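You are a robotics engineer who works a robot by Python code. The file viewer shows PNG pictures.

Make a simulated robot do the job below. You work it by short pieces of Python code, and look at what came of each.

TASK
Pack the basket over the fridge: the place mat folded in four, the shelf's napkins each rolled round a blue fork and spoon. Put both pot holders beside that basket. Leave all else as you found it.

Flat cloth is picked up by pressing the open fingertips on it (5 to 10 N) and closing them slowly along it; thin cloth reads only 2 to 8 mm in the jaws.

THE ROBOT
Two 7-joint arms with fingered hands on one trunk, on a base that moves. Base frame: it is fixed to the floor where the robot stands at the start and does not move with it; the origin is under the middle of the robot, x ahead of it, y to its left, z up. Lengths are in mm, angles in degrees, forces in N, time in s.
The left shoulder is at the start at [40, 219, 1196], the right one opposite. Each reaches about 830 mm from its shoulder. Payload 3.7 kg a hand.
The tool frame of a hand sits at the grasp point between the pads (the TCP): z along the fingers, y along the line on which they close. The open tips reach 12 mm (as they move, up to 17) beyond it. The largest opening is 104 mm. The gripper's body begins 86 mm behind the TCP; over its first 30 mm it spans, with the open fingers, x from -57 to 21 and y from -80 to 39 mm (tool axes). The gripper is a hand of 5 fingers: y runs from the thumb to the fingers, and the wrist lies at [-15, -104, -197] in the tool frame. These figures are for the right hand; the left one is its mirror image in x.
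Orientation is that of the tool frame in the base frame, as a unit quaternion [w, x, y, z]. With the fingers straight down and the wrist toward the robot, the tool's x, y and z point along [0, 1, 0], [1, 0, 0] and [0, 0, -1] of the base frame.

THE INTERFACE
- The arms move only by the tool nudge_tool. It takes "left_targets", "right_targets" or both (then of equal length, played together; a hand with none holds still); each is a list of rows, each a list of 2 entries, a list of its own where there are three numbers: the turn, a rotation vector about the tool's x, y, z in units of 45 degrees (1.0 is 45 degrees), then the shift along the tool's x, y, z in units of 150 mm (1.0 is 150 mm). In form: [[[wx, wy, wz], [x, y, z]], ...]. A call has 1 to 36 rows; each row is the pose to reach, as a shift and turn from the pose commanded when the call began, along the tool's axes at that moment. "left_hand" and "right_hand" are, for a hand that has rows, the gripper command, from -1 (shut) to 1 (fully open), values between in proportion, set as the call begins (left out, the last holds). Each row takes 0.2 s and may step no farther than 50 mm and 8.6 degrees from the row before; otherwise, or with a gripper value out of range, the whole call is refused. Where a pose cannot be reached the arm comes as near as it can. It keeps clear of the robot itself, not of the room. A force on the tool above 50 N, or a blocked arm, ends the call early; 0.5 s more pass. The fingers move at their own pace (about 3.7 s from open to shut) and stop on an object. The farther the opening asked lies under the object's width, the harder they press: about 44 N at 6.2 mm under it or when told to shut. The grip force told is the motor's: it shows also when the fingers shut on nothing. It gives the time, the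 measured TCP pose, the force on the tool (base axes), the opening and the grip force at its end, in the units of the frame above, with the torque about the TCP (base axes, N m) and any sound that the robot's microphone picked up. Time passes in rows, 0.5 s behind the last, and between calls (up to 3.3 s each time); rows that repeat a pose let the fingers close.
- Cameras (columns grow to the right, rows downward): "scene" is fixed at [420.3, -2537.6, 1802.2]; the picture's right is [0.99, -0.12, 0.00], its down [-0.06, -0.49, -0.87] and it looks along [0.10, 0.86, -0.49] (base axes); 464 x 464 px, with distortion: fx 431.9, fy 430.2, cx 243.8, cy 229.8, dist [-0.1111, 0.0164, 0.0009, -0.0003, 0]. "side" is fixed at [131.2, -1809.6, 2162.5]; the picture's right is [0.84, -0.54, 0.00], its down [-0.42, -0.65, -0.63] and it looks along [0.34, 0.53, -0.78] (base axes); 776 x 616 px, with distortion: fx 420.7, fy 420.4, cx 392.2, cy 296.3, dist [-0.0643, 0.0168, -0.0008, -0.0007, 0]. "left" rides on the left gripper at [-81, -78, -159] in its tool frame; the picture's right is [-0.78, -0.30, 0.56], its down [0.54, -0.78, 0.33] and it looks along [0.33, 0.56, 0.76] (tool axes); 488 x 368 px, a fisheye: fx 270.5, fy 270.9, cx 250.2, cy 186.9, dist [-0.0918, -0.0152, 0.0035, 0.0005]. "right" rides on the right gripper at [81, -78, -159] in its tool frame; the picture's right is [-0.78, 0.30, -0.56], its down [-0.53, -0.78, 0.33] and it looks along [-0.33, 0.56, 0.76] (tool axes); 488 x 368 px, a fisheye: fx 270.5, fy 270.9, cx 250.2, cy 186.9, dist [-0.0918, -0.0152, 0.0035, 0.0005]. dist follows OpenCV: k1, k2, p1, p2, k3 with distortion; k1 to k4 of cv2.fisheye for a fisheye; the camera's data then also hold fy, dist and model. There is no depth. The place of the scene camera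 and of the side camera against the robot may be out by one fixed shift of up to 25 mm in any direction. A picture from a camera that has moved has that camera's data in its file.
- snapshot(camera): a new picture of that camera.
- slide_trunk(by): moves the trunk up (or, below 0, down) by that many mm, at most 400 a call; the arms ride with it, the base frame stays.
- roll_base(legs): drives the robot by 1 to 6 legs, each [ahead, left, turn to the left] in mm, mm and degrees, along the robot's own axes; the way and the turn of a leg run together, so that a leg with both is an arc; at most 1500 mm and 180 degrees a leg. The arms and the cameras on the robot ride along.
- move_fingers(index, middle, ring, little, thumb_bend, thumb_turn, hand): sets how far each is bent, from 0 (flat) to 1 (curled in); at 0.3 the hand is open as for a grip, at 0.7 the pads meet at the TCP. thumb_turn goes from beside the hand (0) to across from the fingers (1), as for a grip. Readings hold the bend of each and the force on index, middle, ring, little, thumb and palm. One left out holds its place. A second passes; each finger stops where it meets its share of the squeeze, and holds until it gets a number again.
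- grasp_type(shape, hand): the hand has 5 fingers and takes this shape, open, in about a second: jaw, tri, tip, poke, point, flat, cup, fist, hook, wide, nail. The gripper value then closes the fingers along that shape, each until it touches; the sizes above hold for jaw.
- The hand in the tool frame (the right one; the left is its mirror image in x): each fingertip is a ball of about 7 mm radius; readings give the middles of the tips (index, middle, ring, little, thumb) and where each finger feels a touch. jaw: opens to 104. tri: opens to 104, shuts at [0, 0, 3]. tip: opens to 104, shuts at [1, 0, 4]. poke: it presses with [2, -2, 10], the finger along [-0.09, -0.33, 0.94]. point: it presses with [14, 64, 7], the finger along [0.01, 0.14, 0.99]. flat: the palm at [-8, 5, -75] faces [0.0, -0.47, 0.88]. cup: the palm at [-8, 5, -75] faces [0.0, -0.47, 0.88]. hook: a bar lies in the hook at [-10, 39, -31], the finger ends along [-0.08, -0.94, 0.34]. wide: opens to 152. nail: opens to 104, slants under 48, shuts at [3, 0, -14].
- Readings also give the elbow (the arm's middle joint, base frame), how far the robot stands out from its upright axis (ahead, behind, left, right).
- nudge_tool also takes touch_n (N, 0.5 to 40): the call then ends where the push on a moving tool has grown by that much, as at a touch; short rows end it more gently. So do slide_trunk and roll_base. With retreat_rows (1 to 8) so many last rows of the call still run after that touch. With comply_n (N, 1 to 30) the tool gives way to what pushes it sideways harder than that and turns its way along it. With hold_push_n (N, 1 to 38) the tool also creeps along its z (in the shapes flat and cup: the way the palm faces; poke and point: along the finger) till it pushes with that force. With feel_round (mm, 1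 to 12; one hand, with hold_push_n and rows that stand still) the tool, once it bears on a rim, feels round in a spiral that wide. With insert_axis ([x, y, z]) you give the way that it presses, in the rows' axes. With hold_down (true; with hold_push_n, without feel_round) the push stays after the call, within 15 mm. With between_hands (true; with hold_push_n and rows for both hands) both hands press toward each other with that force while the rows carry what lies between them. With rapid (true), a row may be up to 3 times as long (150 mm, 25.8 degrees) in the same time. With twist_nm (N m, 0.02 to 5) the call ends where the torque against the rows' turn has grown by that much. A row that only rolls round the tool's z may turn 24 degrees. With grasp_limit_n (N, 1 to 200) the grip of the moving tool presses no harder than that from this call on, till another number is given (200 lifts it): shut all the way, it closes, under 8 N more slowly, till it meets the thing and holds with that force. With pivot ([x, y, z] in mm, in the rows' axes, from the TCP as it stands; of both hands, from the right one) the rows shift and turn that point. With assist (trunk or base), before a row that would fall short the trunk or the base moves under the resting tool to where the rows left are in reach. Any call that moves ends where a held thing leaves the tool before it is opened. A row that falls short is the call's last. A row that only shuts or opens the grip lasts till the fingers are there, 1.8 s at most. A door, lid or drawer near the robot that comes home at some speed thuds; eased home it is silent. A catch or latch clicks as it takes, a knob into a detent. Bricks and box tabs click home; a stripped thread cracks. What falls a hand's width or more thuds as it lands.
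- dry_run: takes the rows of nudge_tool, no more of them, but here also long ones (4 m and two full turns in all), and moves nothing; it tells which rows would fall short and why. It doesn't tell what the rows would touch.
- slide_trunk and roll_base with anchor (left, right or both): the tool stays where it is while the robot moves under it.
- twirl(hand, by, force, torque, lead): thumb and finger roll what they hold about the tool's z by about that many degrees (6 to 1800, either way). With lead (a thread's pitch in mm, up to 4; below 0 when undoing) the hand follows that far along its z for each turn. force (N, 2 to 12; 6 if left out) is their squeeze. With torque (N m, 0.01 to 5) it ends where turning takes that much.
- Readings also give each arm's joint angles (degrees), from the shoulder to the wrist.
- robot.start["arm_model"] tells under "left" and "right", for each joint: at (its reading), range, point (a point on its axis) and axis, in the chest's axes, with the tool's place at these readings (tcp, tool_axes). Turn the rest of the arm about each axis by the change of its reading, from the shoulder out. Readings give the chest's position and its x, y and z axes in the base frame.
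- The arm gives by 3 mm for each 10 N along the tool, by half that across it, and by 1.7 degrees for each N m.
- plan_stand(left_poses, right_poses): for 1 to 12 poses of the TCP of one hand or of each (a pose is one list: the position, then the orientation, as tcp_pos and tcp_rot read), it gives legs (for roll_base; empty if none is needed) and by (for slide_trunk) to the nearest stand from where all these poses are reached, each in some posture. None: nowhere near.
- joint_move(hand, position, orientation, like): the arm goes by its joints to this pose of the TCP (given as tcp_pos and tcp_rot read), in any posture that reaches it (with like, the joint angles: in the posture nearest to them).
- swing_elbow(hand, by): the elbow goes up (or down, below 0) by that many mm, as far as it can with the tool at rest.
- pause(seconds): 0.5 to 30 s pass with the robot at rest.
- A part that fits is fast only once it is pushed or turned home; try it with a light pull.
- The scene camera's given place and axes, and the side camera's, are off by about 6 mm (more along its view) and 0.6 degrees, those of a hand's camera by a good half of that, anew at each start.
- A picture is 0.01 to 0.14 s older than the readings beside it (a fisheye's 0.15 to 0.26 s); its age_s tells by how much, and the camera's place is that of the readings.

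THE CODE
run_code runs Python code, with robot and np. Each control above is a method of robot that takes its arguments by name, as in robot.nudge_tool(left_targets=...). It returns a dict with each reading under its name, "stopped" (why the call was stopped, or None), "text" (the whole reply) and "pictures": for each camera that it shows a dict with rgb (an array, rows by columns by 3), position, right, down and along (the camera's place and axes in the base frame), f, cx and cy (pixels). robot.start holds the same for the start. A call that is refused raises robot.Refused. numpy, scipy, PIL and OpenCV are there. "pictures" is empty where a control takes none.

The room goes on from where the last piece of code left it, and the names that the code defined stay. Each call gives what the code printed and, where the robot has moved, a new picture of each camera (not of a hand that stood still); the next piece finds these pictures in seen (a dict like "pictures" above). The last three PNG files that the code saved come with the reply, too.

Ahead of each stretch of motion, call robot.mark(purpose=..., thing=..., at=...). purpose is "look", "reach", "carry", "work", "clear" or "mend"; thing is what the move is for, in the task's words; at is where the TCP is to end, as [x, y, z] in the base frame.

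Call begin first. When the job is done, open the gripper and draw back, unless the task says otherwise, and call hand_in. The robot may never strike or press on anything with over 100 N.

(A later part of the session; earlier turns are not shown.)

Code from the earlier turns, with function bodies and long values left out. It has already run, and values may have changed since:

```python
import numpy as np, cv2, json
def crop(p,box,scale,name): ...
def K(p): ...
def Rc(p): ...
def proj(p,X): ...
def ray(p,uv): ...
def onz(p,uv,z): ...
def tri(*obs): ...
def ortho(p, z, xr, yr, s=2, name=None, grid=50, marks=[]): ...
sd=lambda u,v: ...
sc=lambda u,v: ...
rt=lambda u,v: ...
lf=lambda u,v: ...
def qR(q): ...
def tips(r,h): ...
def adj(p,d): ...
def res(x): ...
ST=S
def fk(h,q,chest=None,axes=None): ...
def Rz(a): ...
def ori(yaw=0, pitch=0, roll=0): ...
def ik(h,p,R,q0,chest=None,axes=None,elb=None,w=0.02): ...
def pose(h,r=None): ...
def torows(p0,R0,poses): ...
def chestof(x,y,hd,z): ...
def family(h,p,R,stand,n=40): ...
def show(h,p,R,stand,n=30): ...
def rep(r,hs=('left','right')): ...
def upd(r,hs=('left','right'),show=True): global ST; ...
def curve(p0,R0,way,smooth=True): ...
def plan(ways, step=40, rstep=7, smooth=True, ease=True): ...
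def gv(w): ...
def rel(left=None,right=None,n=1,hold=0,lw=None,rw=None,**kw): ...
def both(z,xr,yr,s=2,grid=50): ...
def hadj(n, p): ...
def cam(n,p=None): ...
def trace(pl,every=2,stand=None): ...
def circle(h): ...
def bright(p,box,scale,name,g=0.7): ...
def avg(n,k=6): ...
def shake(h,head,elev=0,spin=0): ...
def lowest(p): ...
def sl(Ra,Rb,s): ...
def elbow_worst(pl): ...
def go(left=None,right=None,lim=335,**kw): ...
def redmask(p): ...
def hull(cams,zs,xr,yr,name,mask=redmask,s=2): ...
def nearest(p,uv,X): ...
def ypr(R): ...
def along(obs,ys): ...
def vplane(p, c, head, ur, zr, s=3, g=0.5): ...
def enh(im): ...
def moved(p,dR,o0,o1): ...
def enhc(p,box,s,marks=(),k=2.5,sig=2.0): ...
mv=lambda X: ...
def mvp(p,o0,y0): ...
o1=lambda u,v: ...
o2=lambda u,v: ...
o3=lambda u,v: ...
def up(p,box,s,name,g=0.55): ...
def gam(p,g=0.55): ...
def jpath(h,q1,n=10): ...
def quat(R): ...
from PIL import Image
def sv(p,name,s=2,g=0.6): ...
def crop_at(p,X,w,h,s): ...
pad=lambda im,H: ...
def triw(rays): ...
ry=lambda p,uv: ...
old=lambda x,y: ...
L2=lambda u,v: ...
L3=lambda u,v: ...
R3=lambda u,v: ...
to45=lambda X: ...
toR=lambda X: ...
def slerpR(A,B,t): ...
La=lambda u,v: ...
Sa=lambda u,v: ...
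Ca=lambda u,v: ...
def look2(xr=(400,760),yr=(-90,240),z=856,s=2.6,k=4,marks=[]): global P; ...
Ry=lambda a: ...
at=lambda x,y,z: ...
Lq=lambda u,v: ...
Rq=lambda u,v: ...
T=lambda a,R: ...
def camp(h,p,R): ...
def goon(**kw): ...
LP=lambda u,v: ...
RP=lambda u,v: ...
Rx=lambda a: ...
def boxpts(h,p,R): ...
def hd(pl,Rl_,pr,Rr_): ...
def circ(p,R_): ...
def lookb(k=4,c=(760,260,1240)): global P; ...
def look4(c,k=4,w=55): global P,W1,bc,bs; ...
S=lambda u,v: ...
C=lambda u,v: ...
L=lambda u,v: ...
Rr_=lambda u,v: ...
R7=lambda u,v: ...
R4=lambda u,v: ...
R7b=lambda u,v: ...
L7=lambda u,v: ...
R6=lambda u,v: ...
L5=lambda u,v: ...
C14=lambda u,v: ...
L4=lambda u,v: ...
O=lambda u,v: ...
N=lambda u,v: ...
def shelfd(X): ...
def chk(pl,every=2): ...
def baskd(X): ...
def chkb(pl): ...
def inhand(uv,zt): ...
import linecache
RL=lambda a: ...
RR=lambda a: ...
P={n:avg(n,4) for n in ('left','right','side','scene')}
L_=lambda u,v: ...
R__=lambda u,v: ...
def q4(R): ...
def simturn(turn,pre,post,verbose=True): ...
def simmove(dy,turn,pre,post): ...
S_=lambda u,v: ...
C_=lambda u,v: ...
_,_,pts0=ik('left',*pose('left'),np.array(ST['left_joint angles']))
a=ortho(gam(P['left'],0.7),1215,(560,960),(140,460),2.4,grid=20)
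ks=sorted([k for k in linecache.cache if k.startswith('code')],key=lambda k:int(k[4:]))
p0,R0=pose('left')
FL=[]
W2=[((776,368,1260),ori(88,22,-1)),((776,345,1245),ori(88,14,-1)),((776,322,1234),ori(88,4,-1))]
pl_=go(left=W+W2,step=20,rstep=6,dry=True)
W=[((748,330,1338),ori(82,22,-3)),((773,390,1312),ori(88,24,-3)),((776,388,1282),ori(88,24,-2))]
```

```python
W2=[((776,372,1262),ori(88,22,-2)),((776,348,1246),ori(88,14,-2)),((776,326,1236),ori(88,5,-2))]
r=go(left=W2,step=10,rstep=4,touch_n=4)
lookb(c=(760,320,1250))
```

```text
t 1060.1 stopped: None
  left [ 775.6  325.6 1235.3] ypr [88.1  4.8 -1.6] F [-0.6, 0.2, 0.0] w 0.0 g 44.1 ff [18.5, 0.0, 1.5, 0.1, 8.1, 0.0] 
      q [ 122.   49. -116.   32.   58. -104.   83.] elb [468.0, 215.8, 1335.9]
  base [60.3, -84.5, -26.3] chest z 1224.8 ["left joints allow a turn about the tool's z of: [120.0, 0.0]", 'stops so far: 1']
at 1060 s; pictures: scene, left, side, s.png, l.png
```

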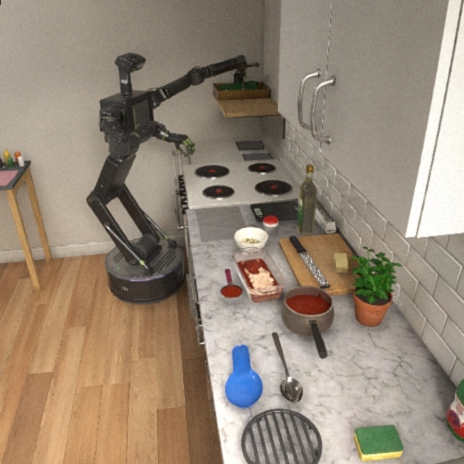

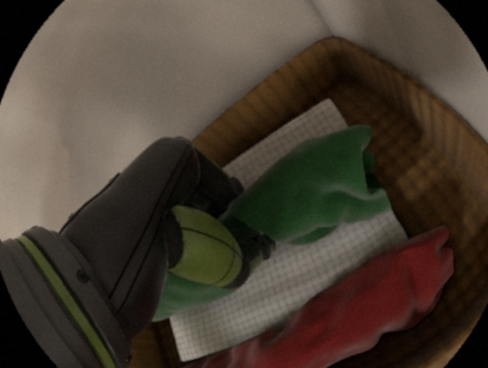

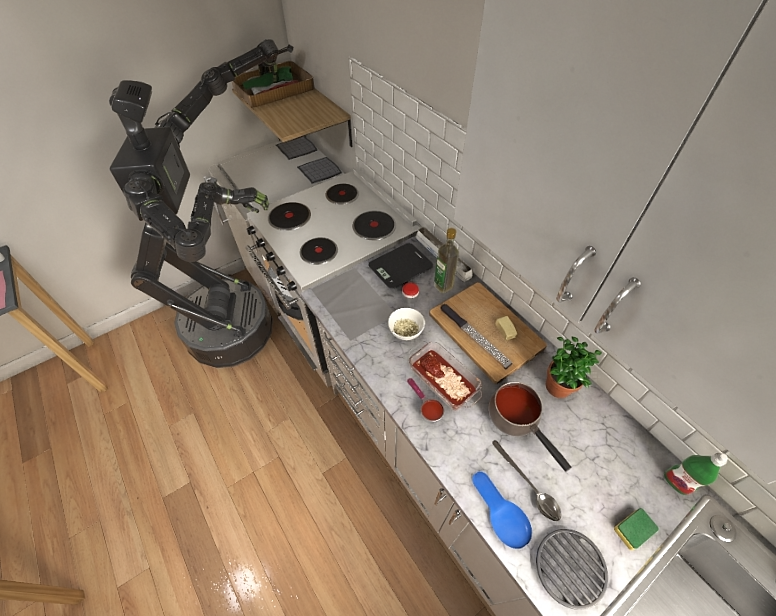

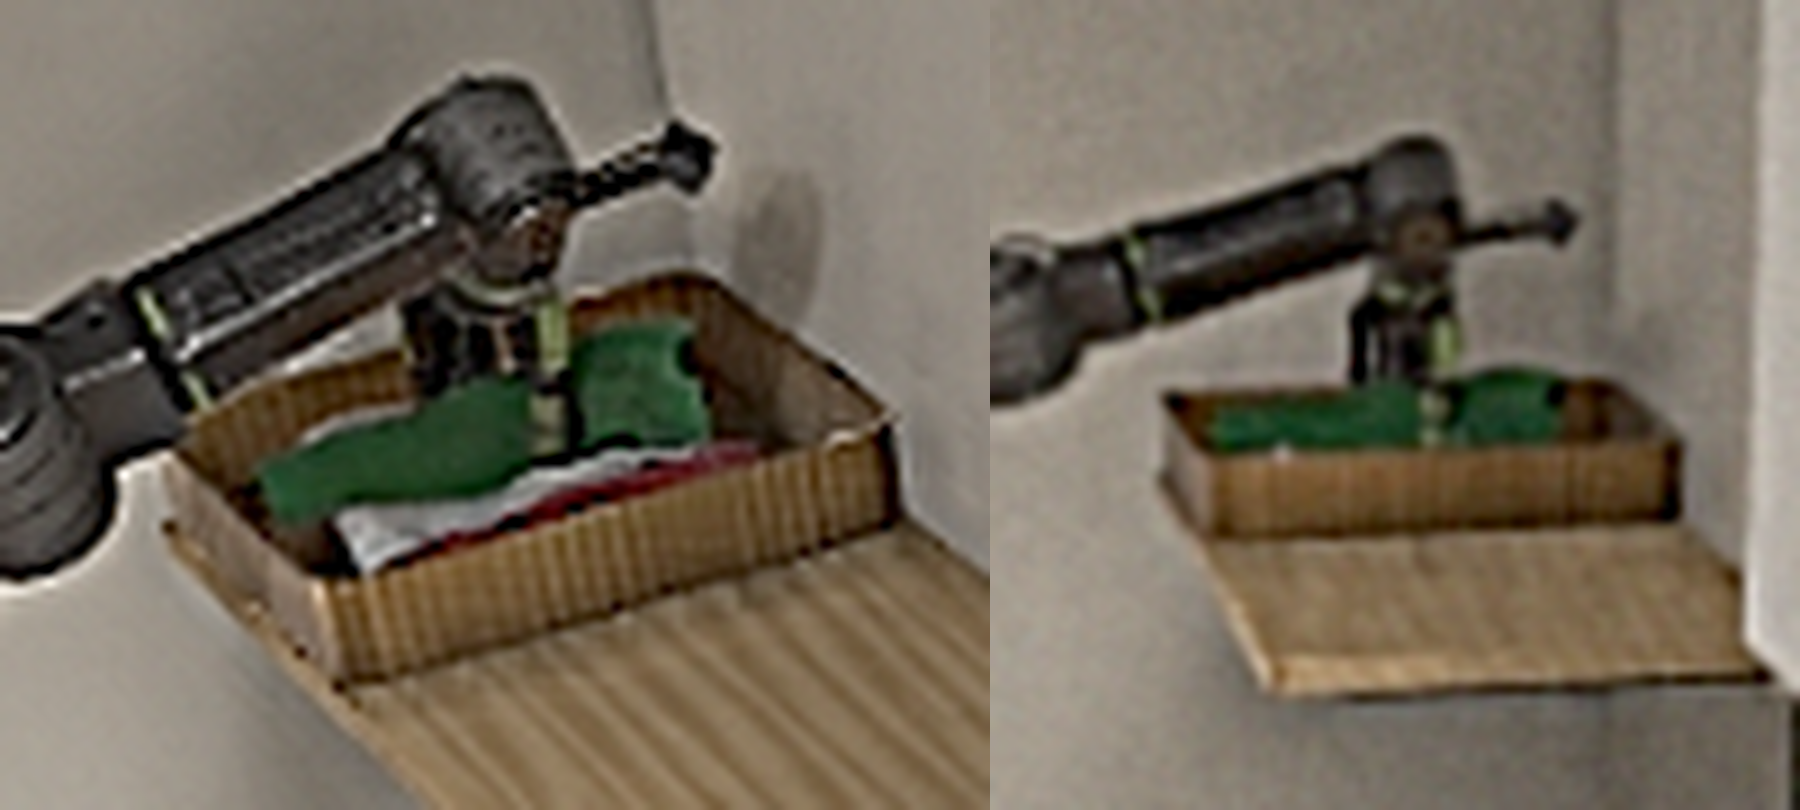

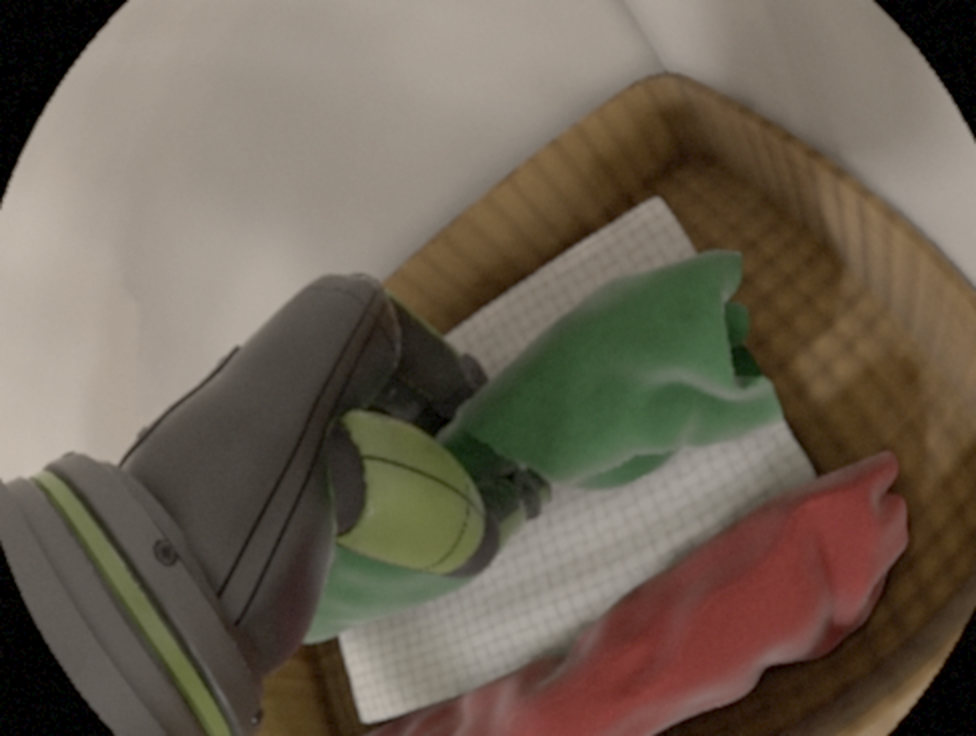

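```python
r=go(left=[((777,316,1227),ori(88,1,-2)),((777,312,1217),ori(88,0,-2))],step=7,rstep=3,touch_n=2.5)
print(tips(ST,'left').round())
lookb(c=(760,320,1250))
```

```text
t 1062.1 stopped: stopped in row 5 (left hand): the force on the tool changed by as much as was asked; the commanded pose now lies on the row's line, as far along as the tool got
  left [ 776.7  312.7 1218.6] ypr [88.1  0.1 -1.9] F [-0.2, 0.7, 1.1] w 0.0 g 43.9 ff [18.3, 0.0, 1.6, 0.0, 7.9, 0.0] 
      q [ 121.   51. -113.   34.   61. -104.   85.] elb [467.9, 222.1, 1330.1]
  base [60.3, -84.5, -26.3] chest z 1224.8 ["left joints allow a turn about the tool's z of: [120.0, -10.0]", 'stops so far: 1', "stopped in row 5 (left hand): the force on the tool changed by as much as was asked; the commanded pose now lies on the row's line, as far along as the tool got"]
[[ 783.  320. 1215.]
 [ 766.  313. 1215.]
 [ 749.  313. 1218.]
 [ 735.  315. 1230.]
 [ 781.  306. 1217.]]
at 1062 s; pictures: scene, left, side, s.png, l.png
```

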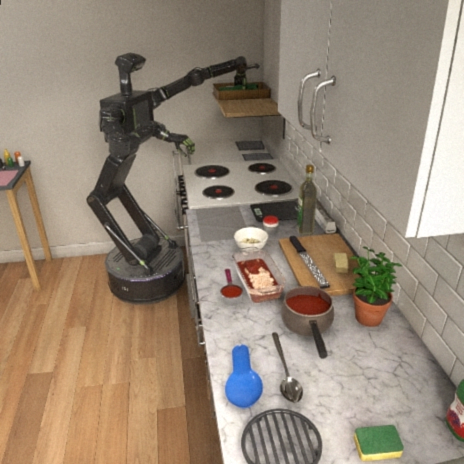

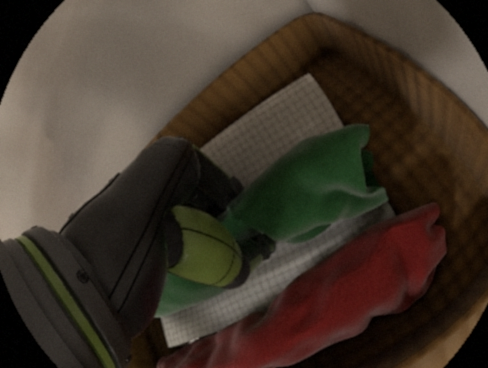

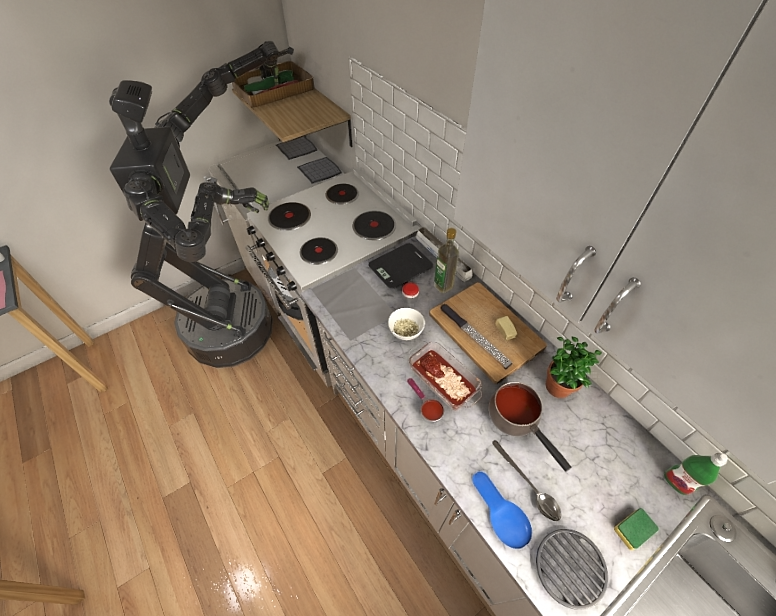

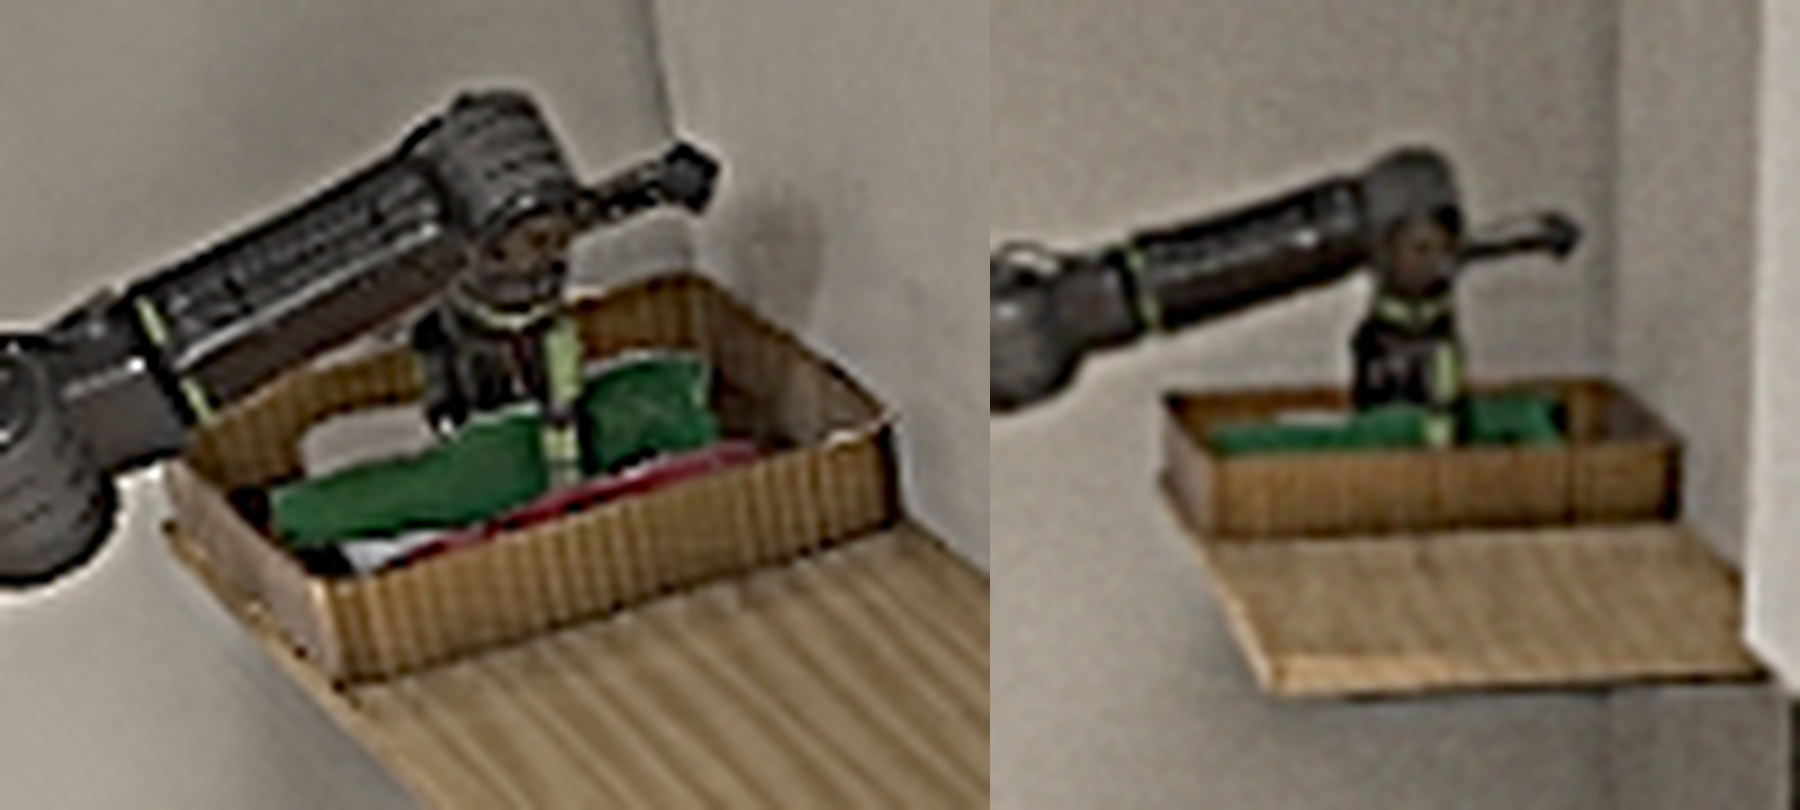

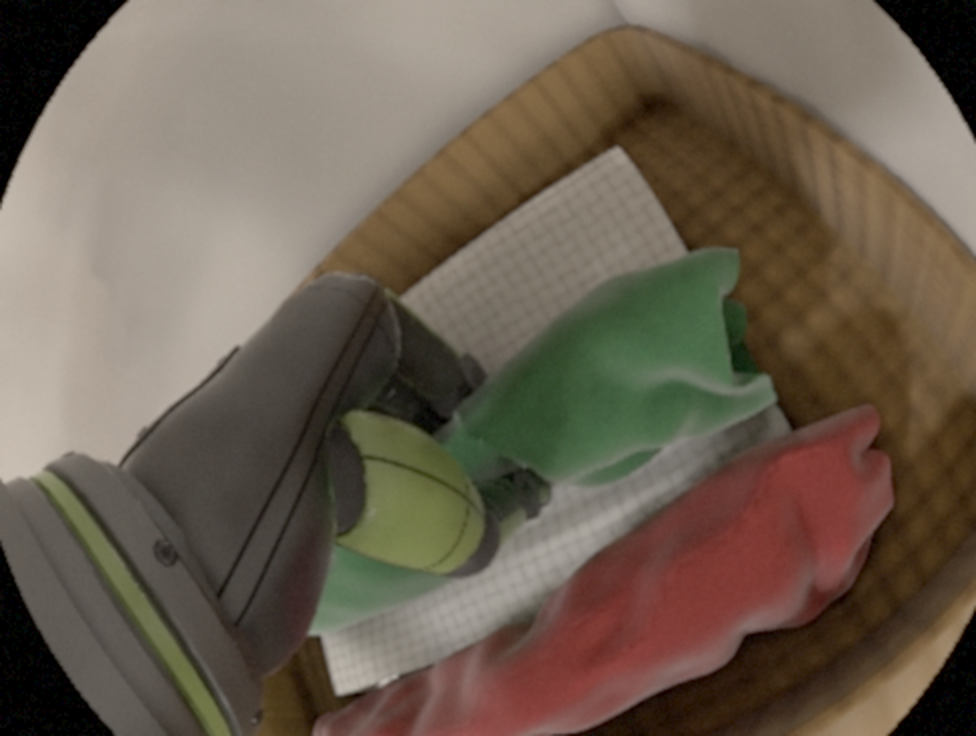

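```python
robot.mark(purpose='clear',thing='green napkin roll',at=[730,280,1330])
r=rel(left=(0,1,4),n=4,hold=4,lw=44)
lookb(c=(760,320,1250))
print(tips(ST,'left').round())
```

```text
t 1064.1 stopped: None
  left [ 776.8  312.9 1222. ] ypr [88.1  0.1 -1.9] F [-0.4, -0.2, 0.8] w 37.8 g 1.2 ff [0.0, 0.0, 0.1, 0.1, 0.1, 0.1] 
      q [ 121.   50. -113.   33.   61. -104.   84.] elb [468.1, 220.1, 1330.8]
  base [60.3, -84.5, -26.3] chest z 1224.8 ["left joints allow a turn about the tool's z of: [120.0, 0.0]", 'stops so far: 1']
[[ 784.  338. 1218.]
 [ 766.  339. 1219.]
 [ 751.  336. 1220.]
 [ 734.  337. 1233.]
 [ 777.  288. 1219.]]
at 1064 s; pictures: scene, left, side, s.png, l.png
```

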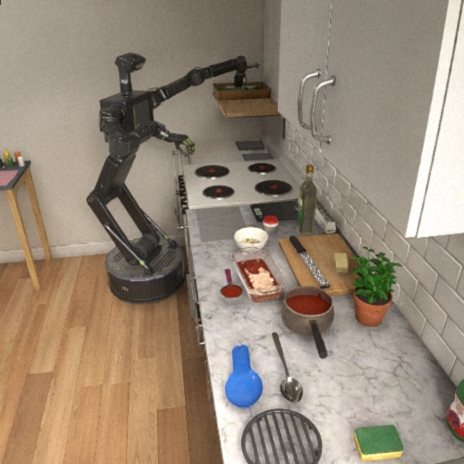

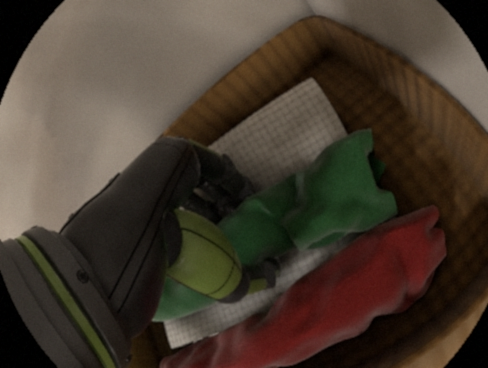

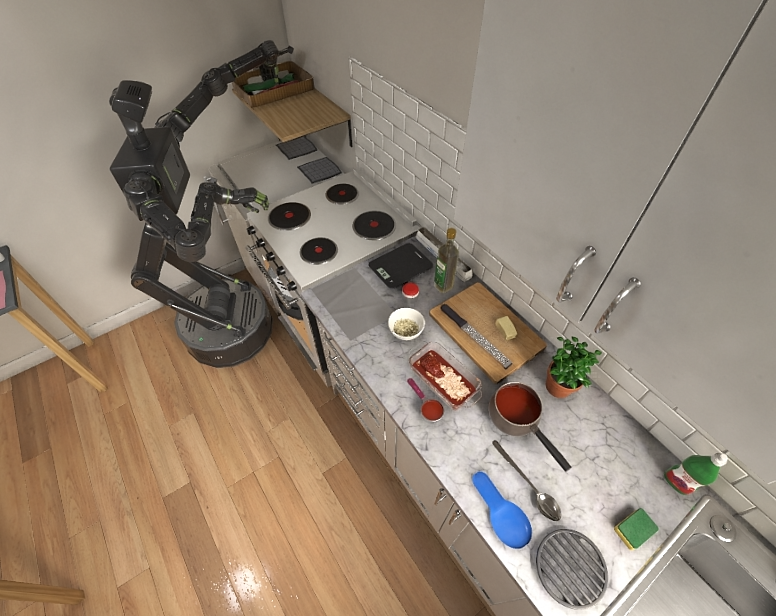

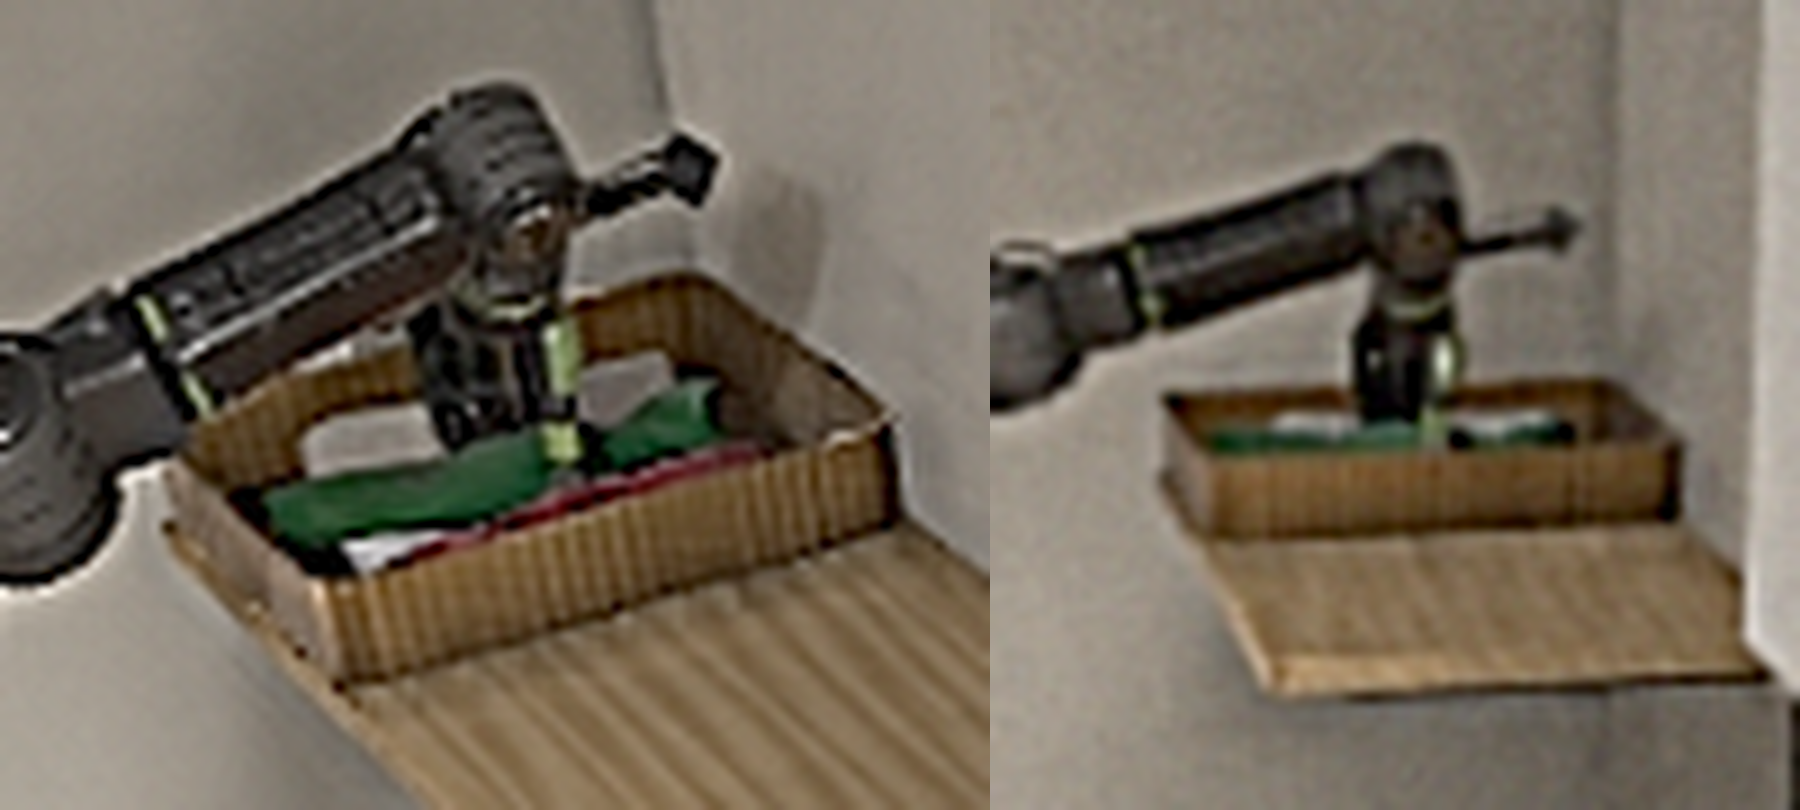

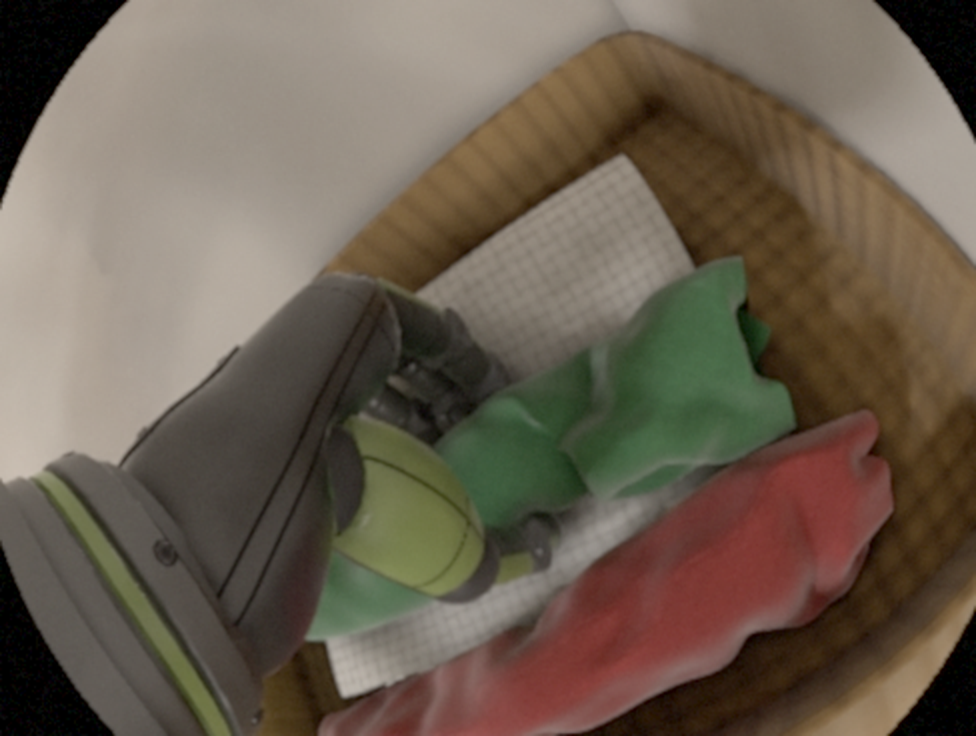

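```python
W=[((777,313,1238),ori(88,0,-3)),((772,308,1275),ori(86,4,-7)),((742,275,1325),ori(76,14,-9))]
pl_=go(left=W,step=10,rstep=4,dry=True); print([circ(*x) for x in pl_['left']][::2])
r=go(left=W,step=10,rstep=4,lw=54)
lookb(c=(760,320,1250))
a=ortho(gam(P['left'],0.6),1222,(560,960),(160,460),2.6,grid=20); Image.fromarray(enh(a)).save('o.png')
```

```text
14 rows: every row is in reach
[(215, 599), (214, 599), (224, 593), (234, 584), (244, 572), (253, 558), (261, 544)]
t 1067.6 stopped: None
  left [ 741.9  275.2 1325.1] ypr [78.3 13.6 -9.5] F [-0.4, -0.4, 0.6] w 53.1 g 0.1 ff [0.1, 0.1, 0.0, 0.1, 0.1, 0.1] 
      q [ 138.   56. -116.   64.   50. -113.   88.] elb [428.0, 264.0, 1362.0]
  base [60.3, -84.5, -26.3] chest z 1224.5 ["left joints allow a turn about the tool's z of: [140.0, -40.0]", 'stops so far: 1']
at 1068 s; pictures: scene, left, side, s.png, l.png, o.png
```

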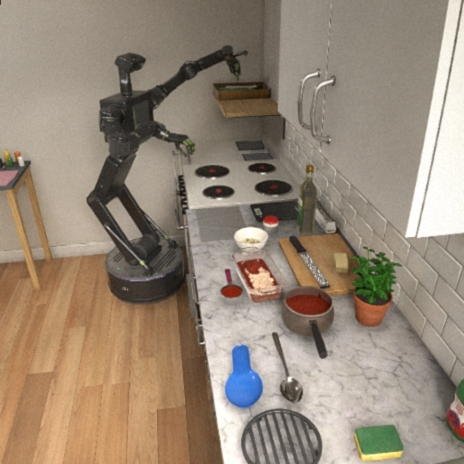

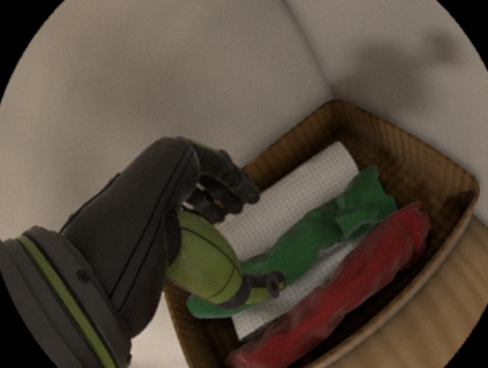

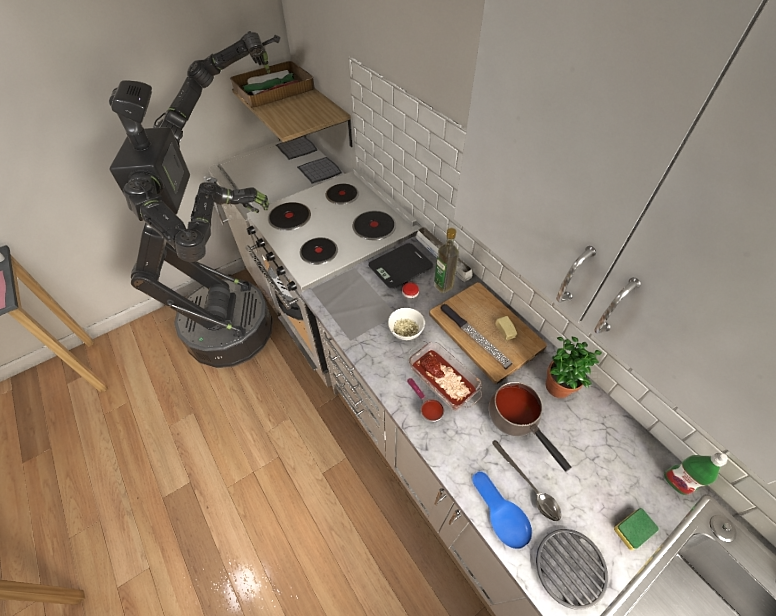

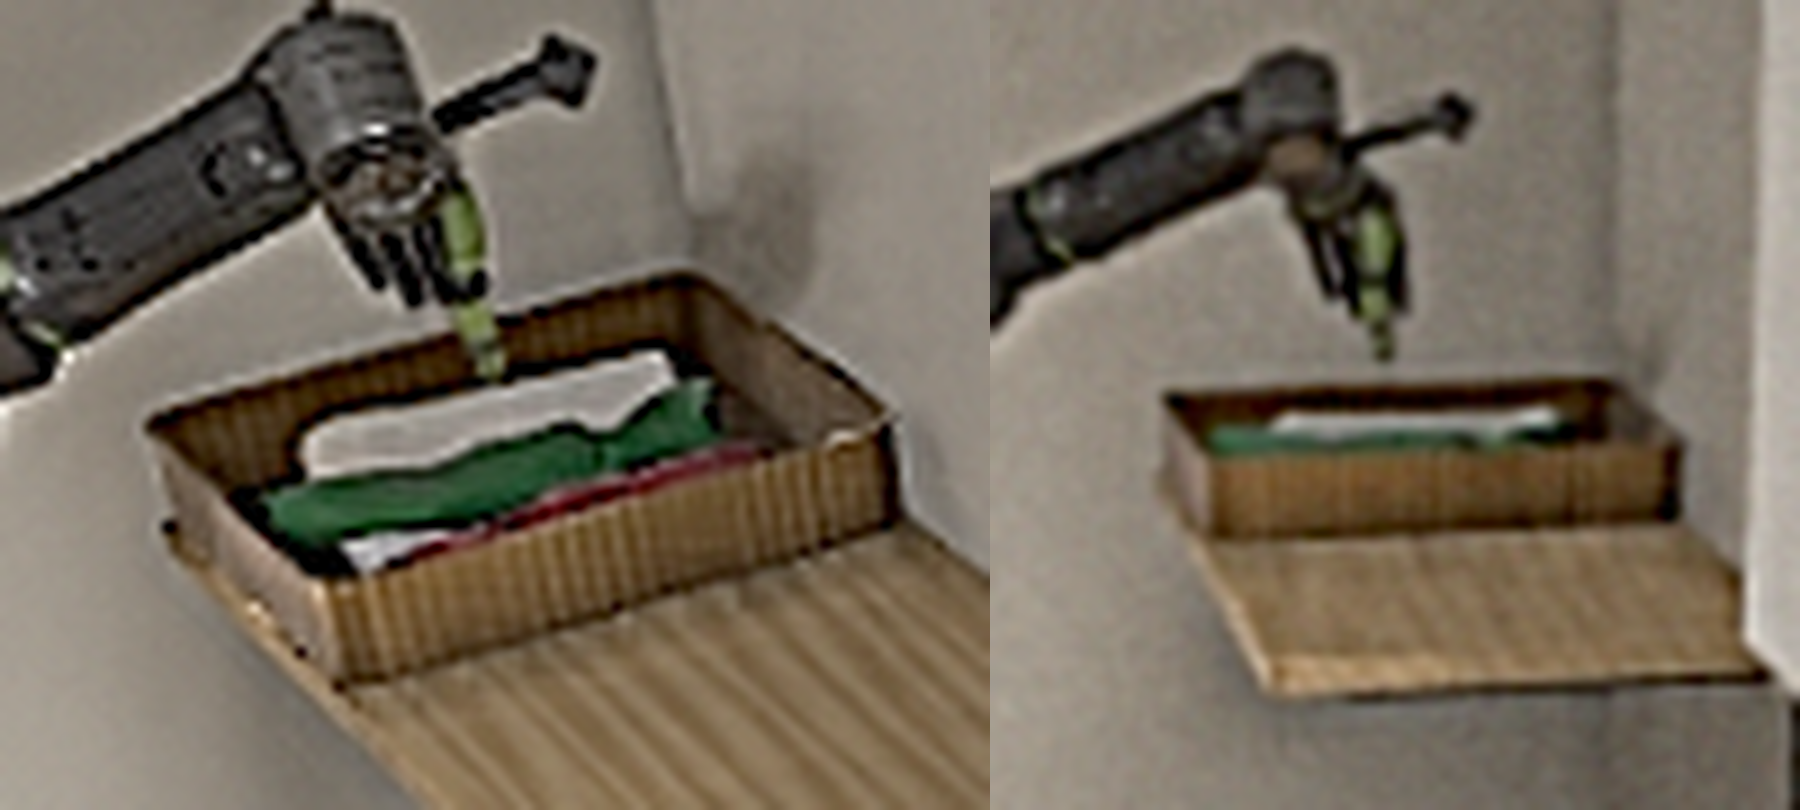

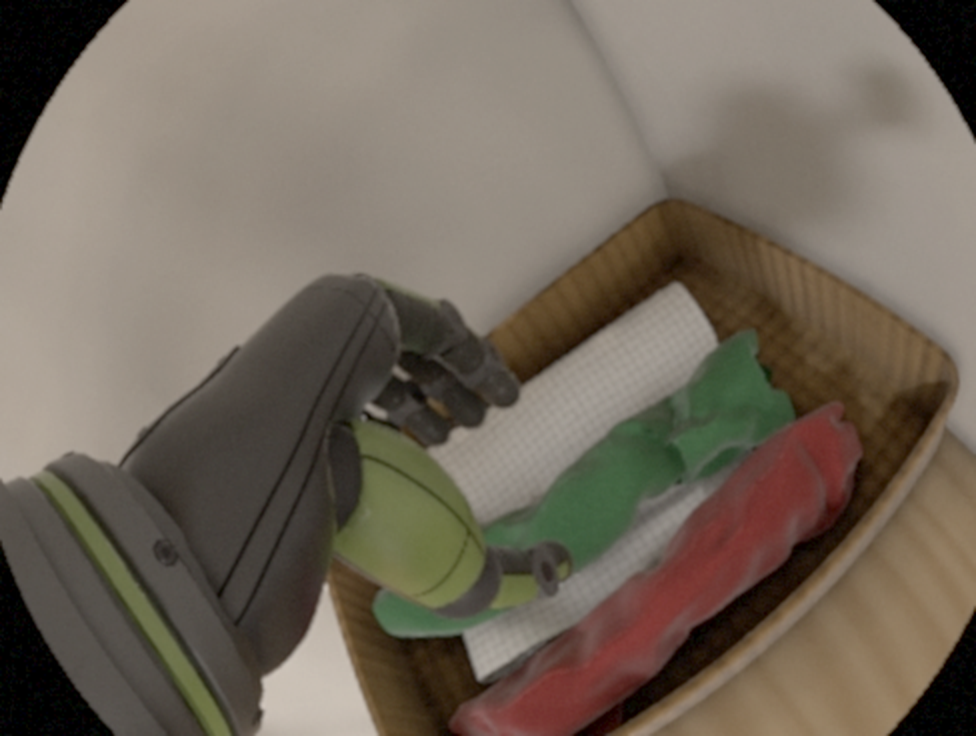

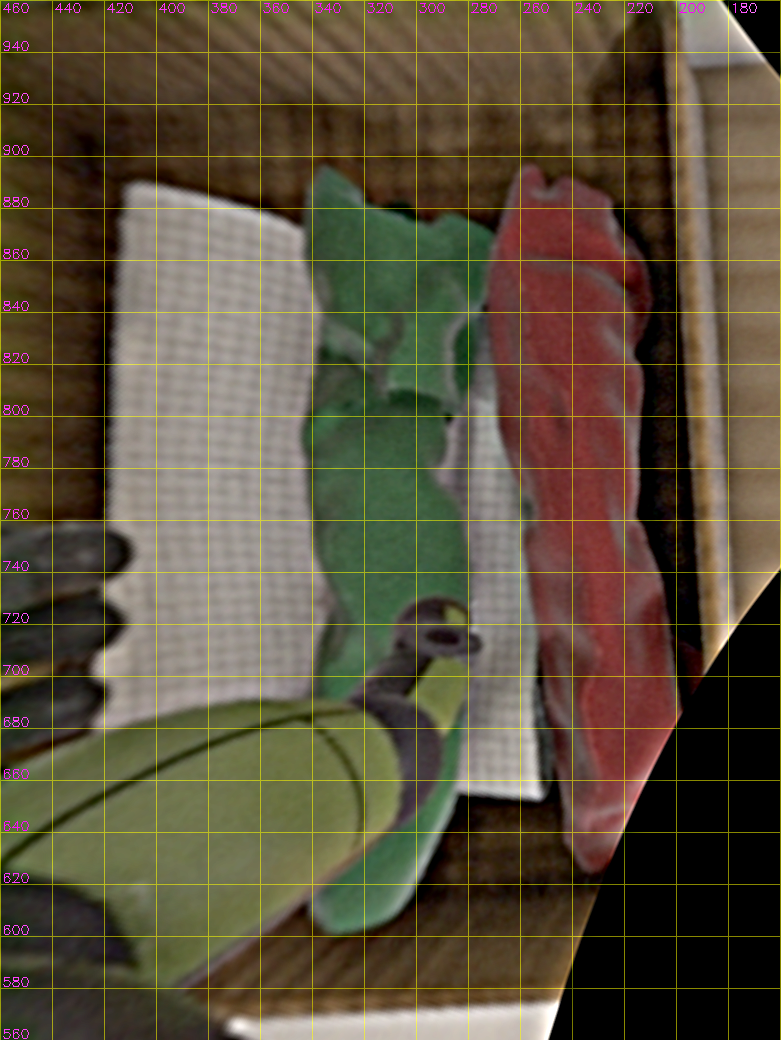

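```python
robot.mark(purpose='reach',thing='pot holder',at=[762,20,895])
W=[((702,232,1332),ori(64,20,-5))]
pl_=go(left=W,step=20,rstep=6,dry=True); print([circ(*x) for x in pl_['left']])
r=go(left=W,step=20,rstep=6,lw=36)
r=upd(robot.roll_base(legs=[[0,0,26.3],[0,-69,0]],anchor='left'))
_,_,pts0=ik('left',*pose('left'),np.array(ST['left_joint angles'])); print(pts0[1].round())
W=[((640,135,1322),ori(34,22,-2)),((552,95,1298),ori(0,36,0)),((537,118,1215),ori(-12,43,0)),((538,135,1130),ori(-14,41,0)),((556,112,1005),ori(-10,28,0)),((640,60,935),ori(-2,12,0))]
pl_=go(left=W,step=36,dry=True); print(elbow_worst(pl_)); chkb(pl_)
```

```text
4 rows: every row is in reach
[(268, 529), (276, 510), (282, 490), (284, 481)]
t 1068.9 stopped: None
  left [ 701.9  231.7 1331.7] ypr [65.9 19.9 -5.1] F [-0.4, 0.0, 0.8] w 30.7 g 0.1 ff [0.0, 0.0, 0.0, 0.1, 0.0, 0.1] 
      q [ 149.   58. -126.   84.   54. -115.   88.] elb [404.0, 283.0, 1375.3]
  base [60.3, -84.5, -26.3] chest z 1224.4 ["left joints allow a turn about the tool's z of: [160.0, -20.0]", 'stops so far: 1']
t 1075.2 stopped: None
  left [ 700.7  232.7 1332. ] ypr [65.5 20.1 -5.1] F [-0.4, -0.3, 0.6] w 35.6 g 0.0 ff [0.1, 0.0, 0.0, 0.1, 0.0, 0.0] 
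      q [ 128.   27. -115.   55.   64.  -94.   81.] elb [336.1, 196.9, 1398.9]
  right [ 491.7 -245.1 1039.5] ypr [15.3 25.2  0.2] F [0.1, -0.1, 0.4] w 25.9 g 0.0 ff [0.0, 0.0, 0.1, 0.0, 0.0, 0.2] 
      q [ 77.  50. -90. 144.  15. -80.  84.] elb [320.0, -600.1, 1178.0]
  base [63.0, -150.9, 0.3] chest z 1225.4 ['stops so far: 1']
[ 103.   68. 1226.]
23 rows: every row is in reach
391.9692870264738
[(90, 179, 203), (88, 189, 219), (86, 199, 232), (86, 208, 246), (88, 216, 261), (91, 223, 280), (90, 232, 299), (91, 240, 316), (92, 245, 333), (91, 246, 349), (74, 237, 367), (55, 227, 379), (48, 219, 384), (46, 215, 385), (43, 212, 385), (41, 206, 385), (46, 199, 383), (57, 189, 378), (66, 177, 368), (65, 153, 349), (76, 123, 323), (79, 91, 293), (71, 74, 276)]
at 1075 s; pictures: scene, right, left, side
```

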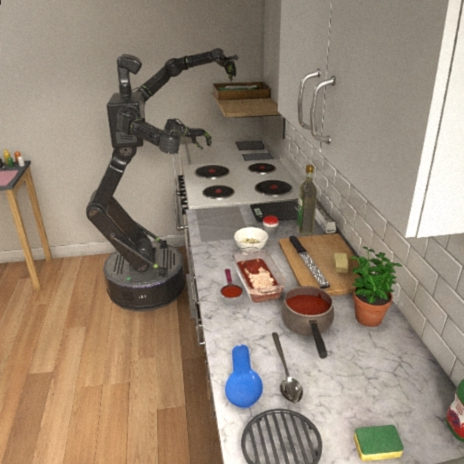

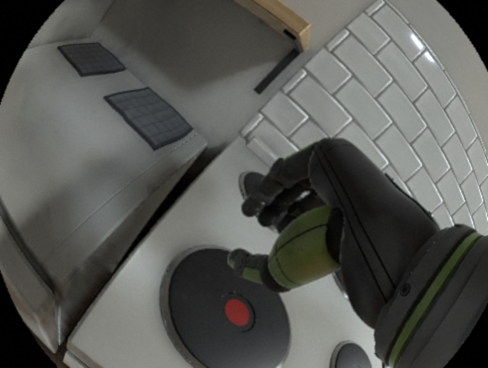

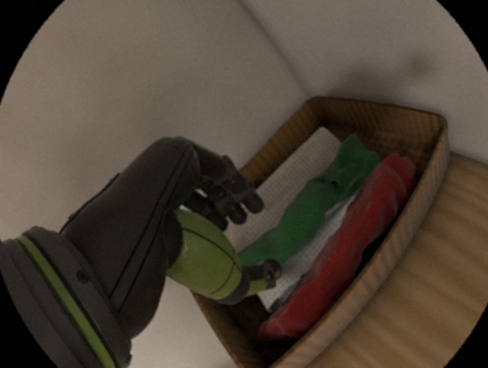

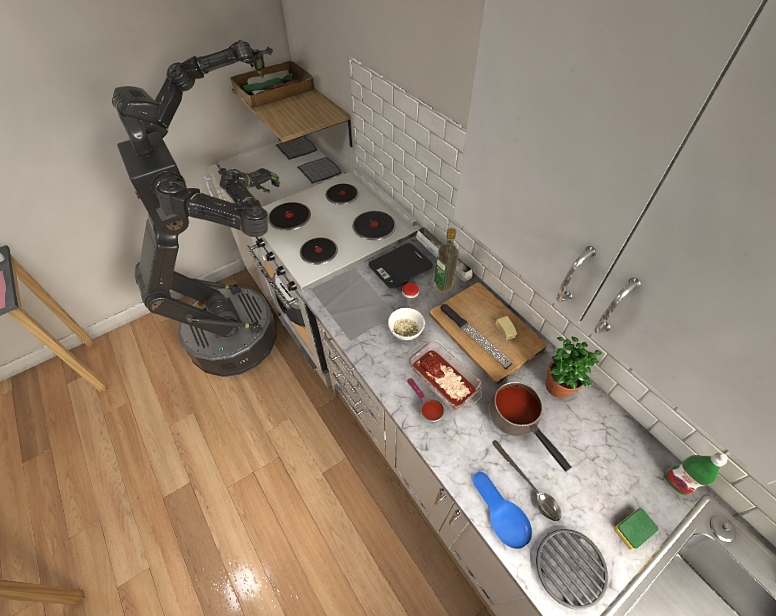

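```python
q0=np.array(ST['left_joint angles'],float)
for tgt,Rt in (((600,80,1315),ori(0,42,0)),((640,70,1320),ori(0,42,0)),((570,85,1310),ori(-3,42,0))):
    for ez in (1130,1060):
        q1,e,pts=ik('left',np.array(tgt,float),Rt,np.array([61,52,-12,134,50,-88,34.]),elb=(2,ez),w=0.002)
        out=[]
        for s in np.linspace(0,1,9):
            p,R_,pp=fk('left',q0+(q1-q0)*s); out.append((p.round().astype(int).tolist(),int(pp[3][1]),int(min(baskd(boxpts('left',p,R_)).min(),baskd(p[None]).min()-15))))
        print(tgt,ez,q1.round(),round(e,1),pts[3].round(),'\n   ',out)
```

```text
(600, 80, 1315) 1130 [ 66.  30. -16. 122.  25. -98.  28.] 0.0 [ 362.  225. 1130.] 
    [([698, 232, 1333], 196, 65), ([709, 159, 1286], 197, 24), ([706, 95, 1257], 199, 48), ([694, 43, 1245], 201, 87), ([678, 10, 1247], 205, 121), ([661, -3, 1261], 209, 134), ([643, 5, 1280], 214, 125), ([624, 34, 1300], 219, 105), ([600, 80, 1315], 224, 88)]
(600, 80, 1315) 1060 [  63.    5.    2.  122.    6. -105.    1.] 0.2 [ 393.   96. 1098.] 
    [([698, 232, 1333], 196, 65), ([711, 128, 1298], 180, 53), ([705, 36, 1278], 165, 113), ([685, -36, 1278], 152, 180), ([662, -79, 1293], 139, 217), ([641, -88, 1317], 127, 225), ([626, -61, 1337], 116, 203), ([615, -2, 1340], 105, 153), ([600, 80, 1315], 95, 88)]
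(640, 70, 1320) 1130 [ 67.  24. -16. 113.  20. -94.  23.] 0.0 [ 378.  196. 1130.] 
    [([698, 232, 1333], 196, 65), ([713, 158, 1292], 193, 29), ([715, 92, 1266], 191, 57), ([707, 37, 1254], 190, 97), ([696, 0, 1257], 190, 134), ([683, -16, 1271], 190, 149), ([670, -10, 1290], 192, 143), ([657, 19, 1308], 193, 119), ([640, 70, 1320], 195, 86)]
(640, 70, 1320) 1060 [ 64.   2.   1. 113.   3. -98.  -0.] 0.2 [ 397.   84. 1105.] 
    [([698, 232, 1333], 196, 65), ([716, 130, 1302], 179, 55), ([714, 38, 1285], 163, 115), ([700, -35, 1285], 147, 182), ([680, -81, 1300], 133, 221), ([664, -94, 1324], 120, 233), ([654, -70, 1344], 107, 214), ([649, -13, 1346], 95, 164), ([640, 70, 1320], 83, 85)]
(570, 85, 1310) 1130 [ 64.  36. -13. 127.  33. -98.  31.] 0.0 [ 344.  252. 1130.] 
    [([698, 232, 1333], 196, 65), ([707, 159, 1281], 200, 20), ([700, 95, 1249], 206, 41), ([684, 46, 1236], 212, 81), ([665, 15, 1239], 219, 112), ([644, 5, 1253], 227, 122), ([622, 15, 1273], 235, 113), ([598, 43, 1293], 243, 99), ([570, 85, 1310], 252, 95)]
(570, 85, 1310) 1060 [  62.    8.    4.  127.   13. -110.    2.] 0.1 [ 388.  116. 1094.] 
    [([698, 232, 1333], 196, 65), ([708, 127, 1293], 182, 51), ([696, 36, 1272], 170, 109), ([673, -33, 1270], 159, 174), ([646, -73, 1285], 149, 208), ([622, -79, 1309], 140, 213), ([604, -51, 1328], 131, 192), ([590, 7, 1332], 123, 146), ([570, 85, 1310], 115, 95)]
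at 1075 s; pictures: none, as the robot has not moved
```

```python
W=[((705,150,1325),ori(36,26,-3)),((700,62,1312),ori(4,38,0))]
pl_=go(left=W,step=32,dry=True); print([circ(*x) for x in pl_['left']]); chkb(pl_)
r=go(left=W,step=32)
ez=ST[[k for k in ST if 'elbow' in k and 'left' in k][0]][2]
r=upd(robot.swing_elbow(hand='left',by=float(1120-ez)),('left',))
W=[((552,95,1298),ori(-5,41,0)),((537,118,1215),ori(-12,43,0)),((538,135,1130),ori(-14,41,0)),((556,112,1005),ori(-10,28,0)),((640,60,935),ori(-2,12,0))]
pl_=go(left=W,step=36,dry=True); print(elbow_worst(pl_)); chkb(pl_)
```

```text
10 rows: every row is in reach
[(210, 553), (220, 536), (229, 521), (237, 507), (245, 492), (254, 476), (263, 461), (271, 447), (278, 436), (281, 431)]
[(89, 175, 200), (87, 178, 210), (84, 179, 219), (82, 181, 227), (81, 181, 236), (80, 180, 245), (81, 177, 254), (84, 173, 263), (89, 168, 270), (91, 165, 274)]
t 1078.4 stopped: None
  left [ 700.    64.7 1311.4] ypr [ 3.9 38.1  0.1] F [-0.4, 0.2, 0.2] w 35.6 g 0.1 ff [0.1, 0.0, 0.1, 0.1, 0.0, 0.0] 
      q [ 129.   44. -110.   99.   49.  -57.   74.] elb [292.0, 276.9, 1372.9]
  base [63.0, -150.9, 0.3] chest z 1225.5 ["left joints allow a turn about the tool's z of: [40.0, -130.0]", 'stops so far: 1']
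t 1081.3 stopped: None
  left [ 700.8   63.2 1310.7] ypr [ 3.6 37.9  0.2] F [-0.5, -0.3, 0.8] w 35.6 g 0.1 ff [0.0, 0.1, 0.1, 0.0, 0.0, 0.1] 
      q [ 68.   4.  -5.  98.   0. -91.   6.] elb [403.1, 91.8, 1126.1]
  base [63.0, -150.9, 0.3] chest z 1225.6 ['stops so far: 1']
18 rows: every row is in reach
127.39244593453357
[(87, 126, 94), (81, 141, 100), (81, 155, 106), (91, 166, 112), (90, 178, 126), (68, 199, 127), (51, 216, 122), (47, 218, 115), (45, 214, 108), (43, 211, 99), (40, 205, 89), (46, 198, 77), (60, 188, 64), (66, 176, 52), (65, 152, 39), (77, 122, 28), (79, 90, 19), (71, 74, 15)]
at 1081 s; pictures: scene, left, side
```

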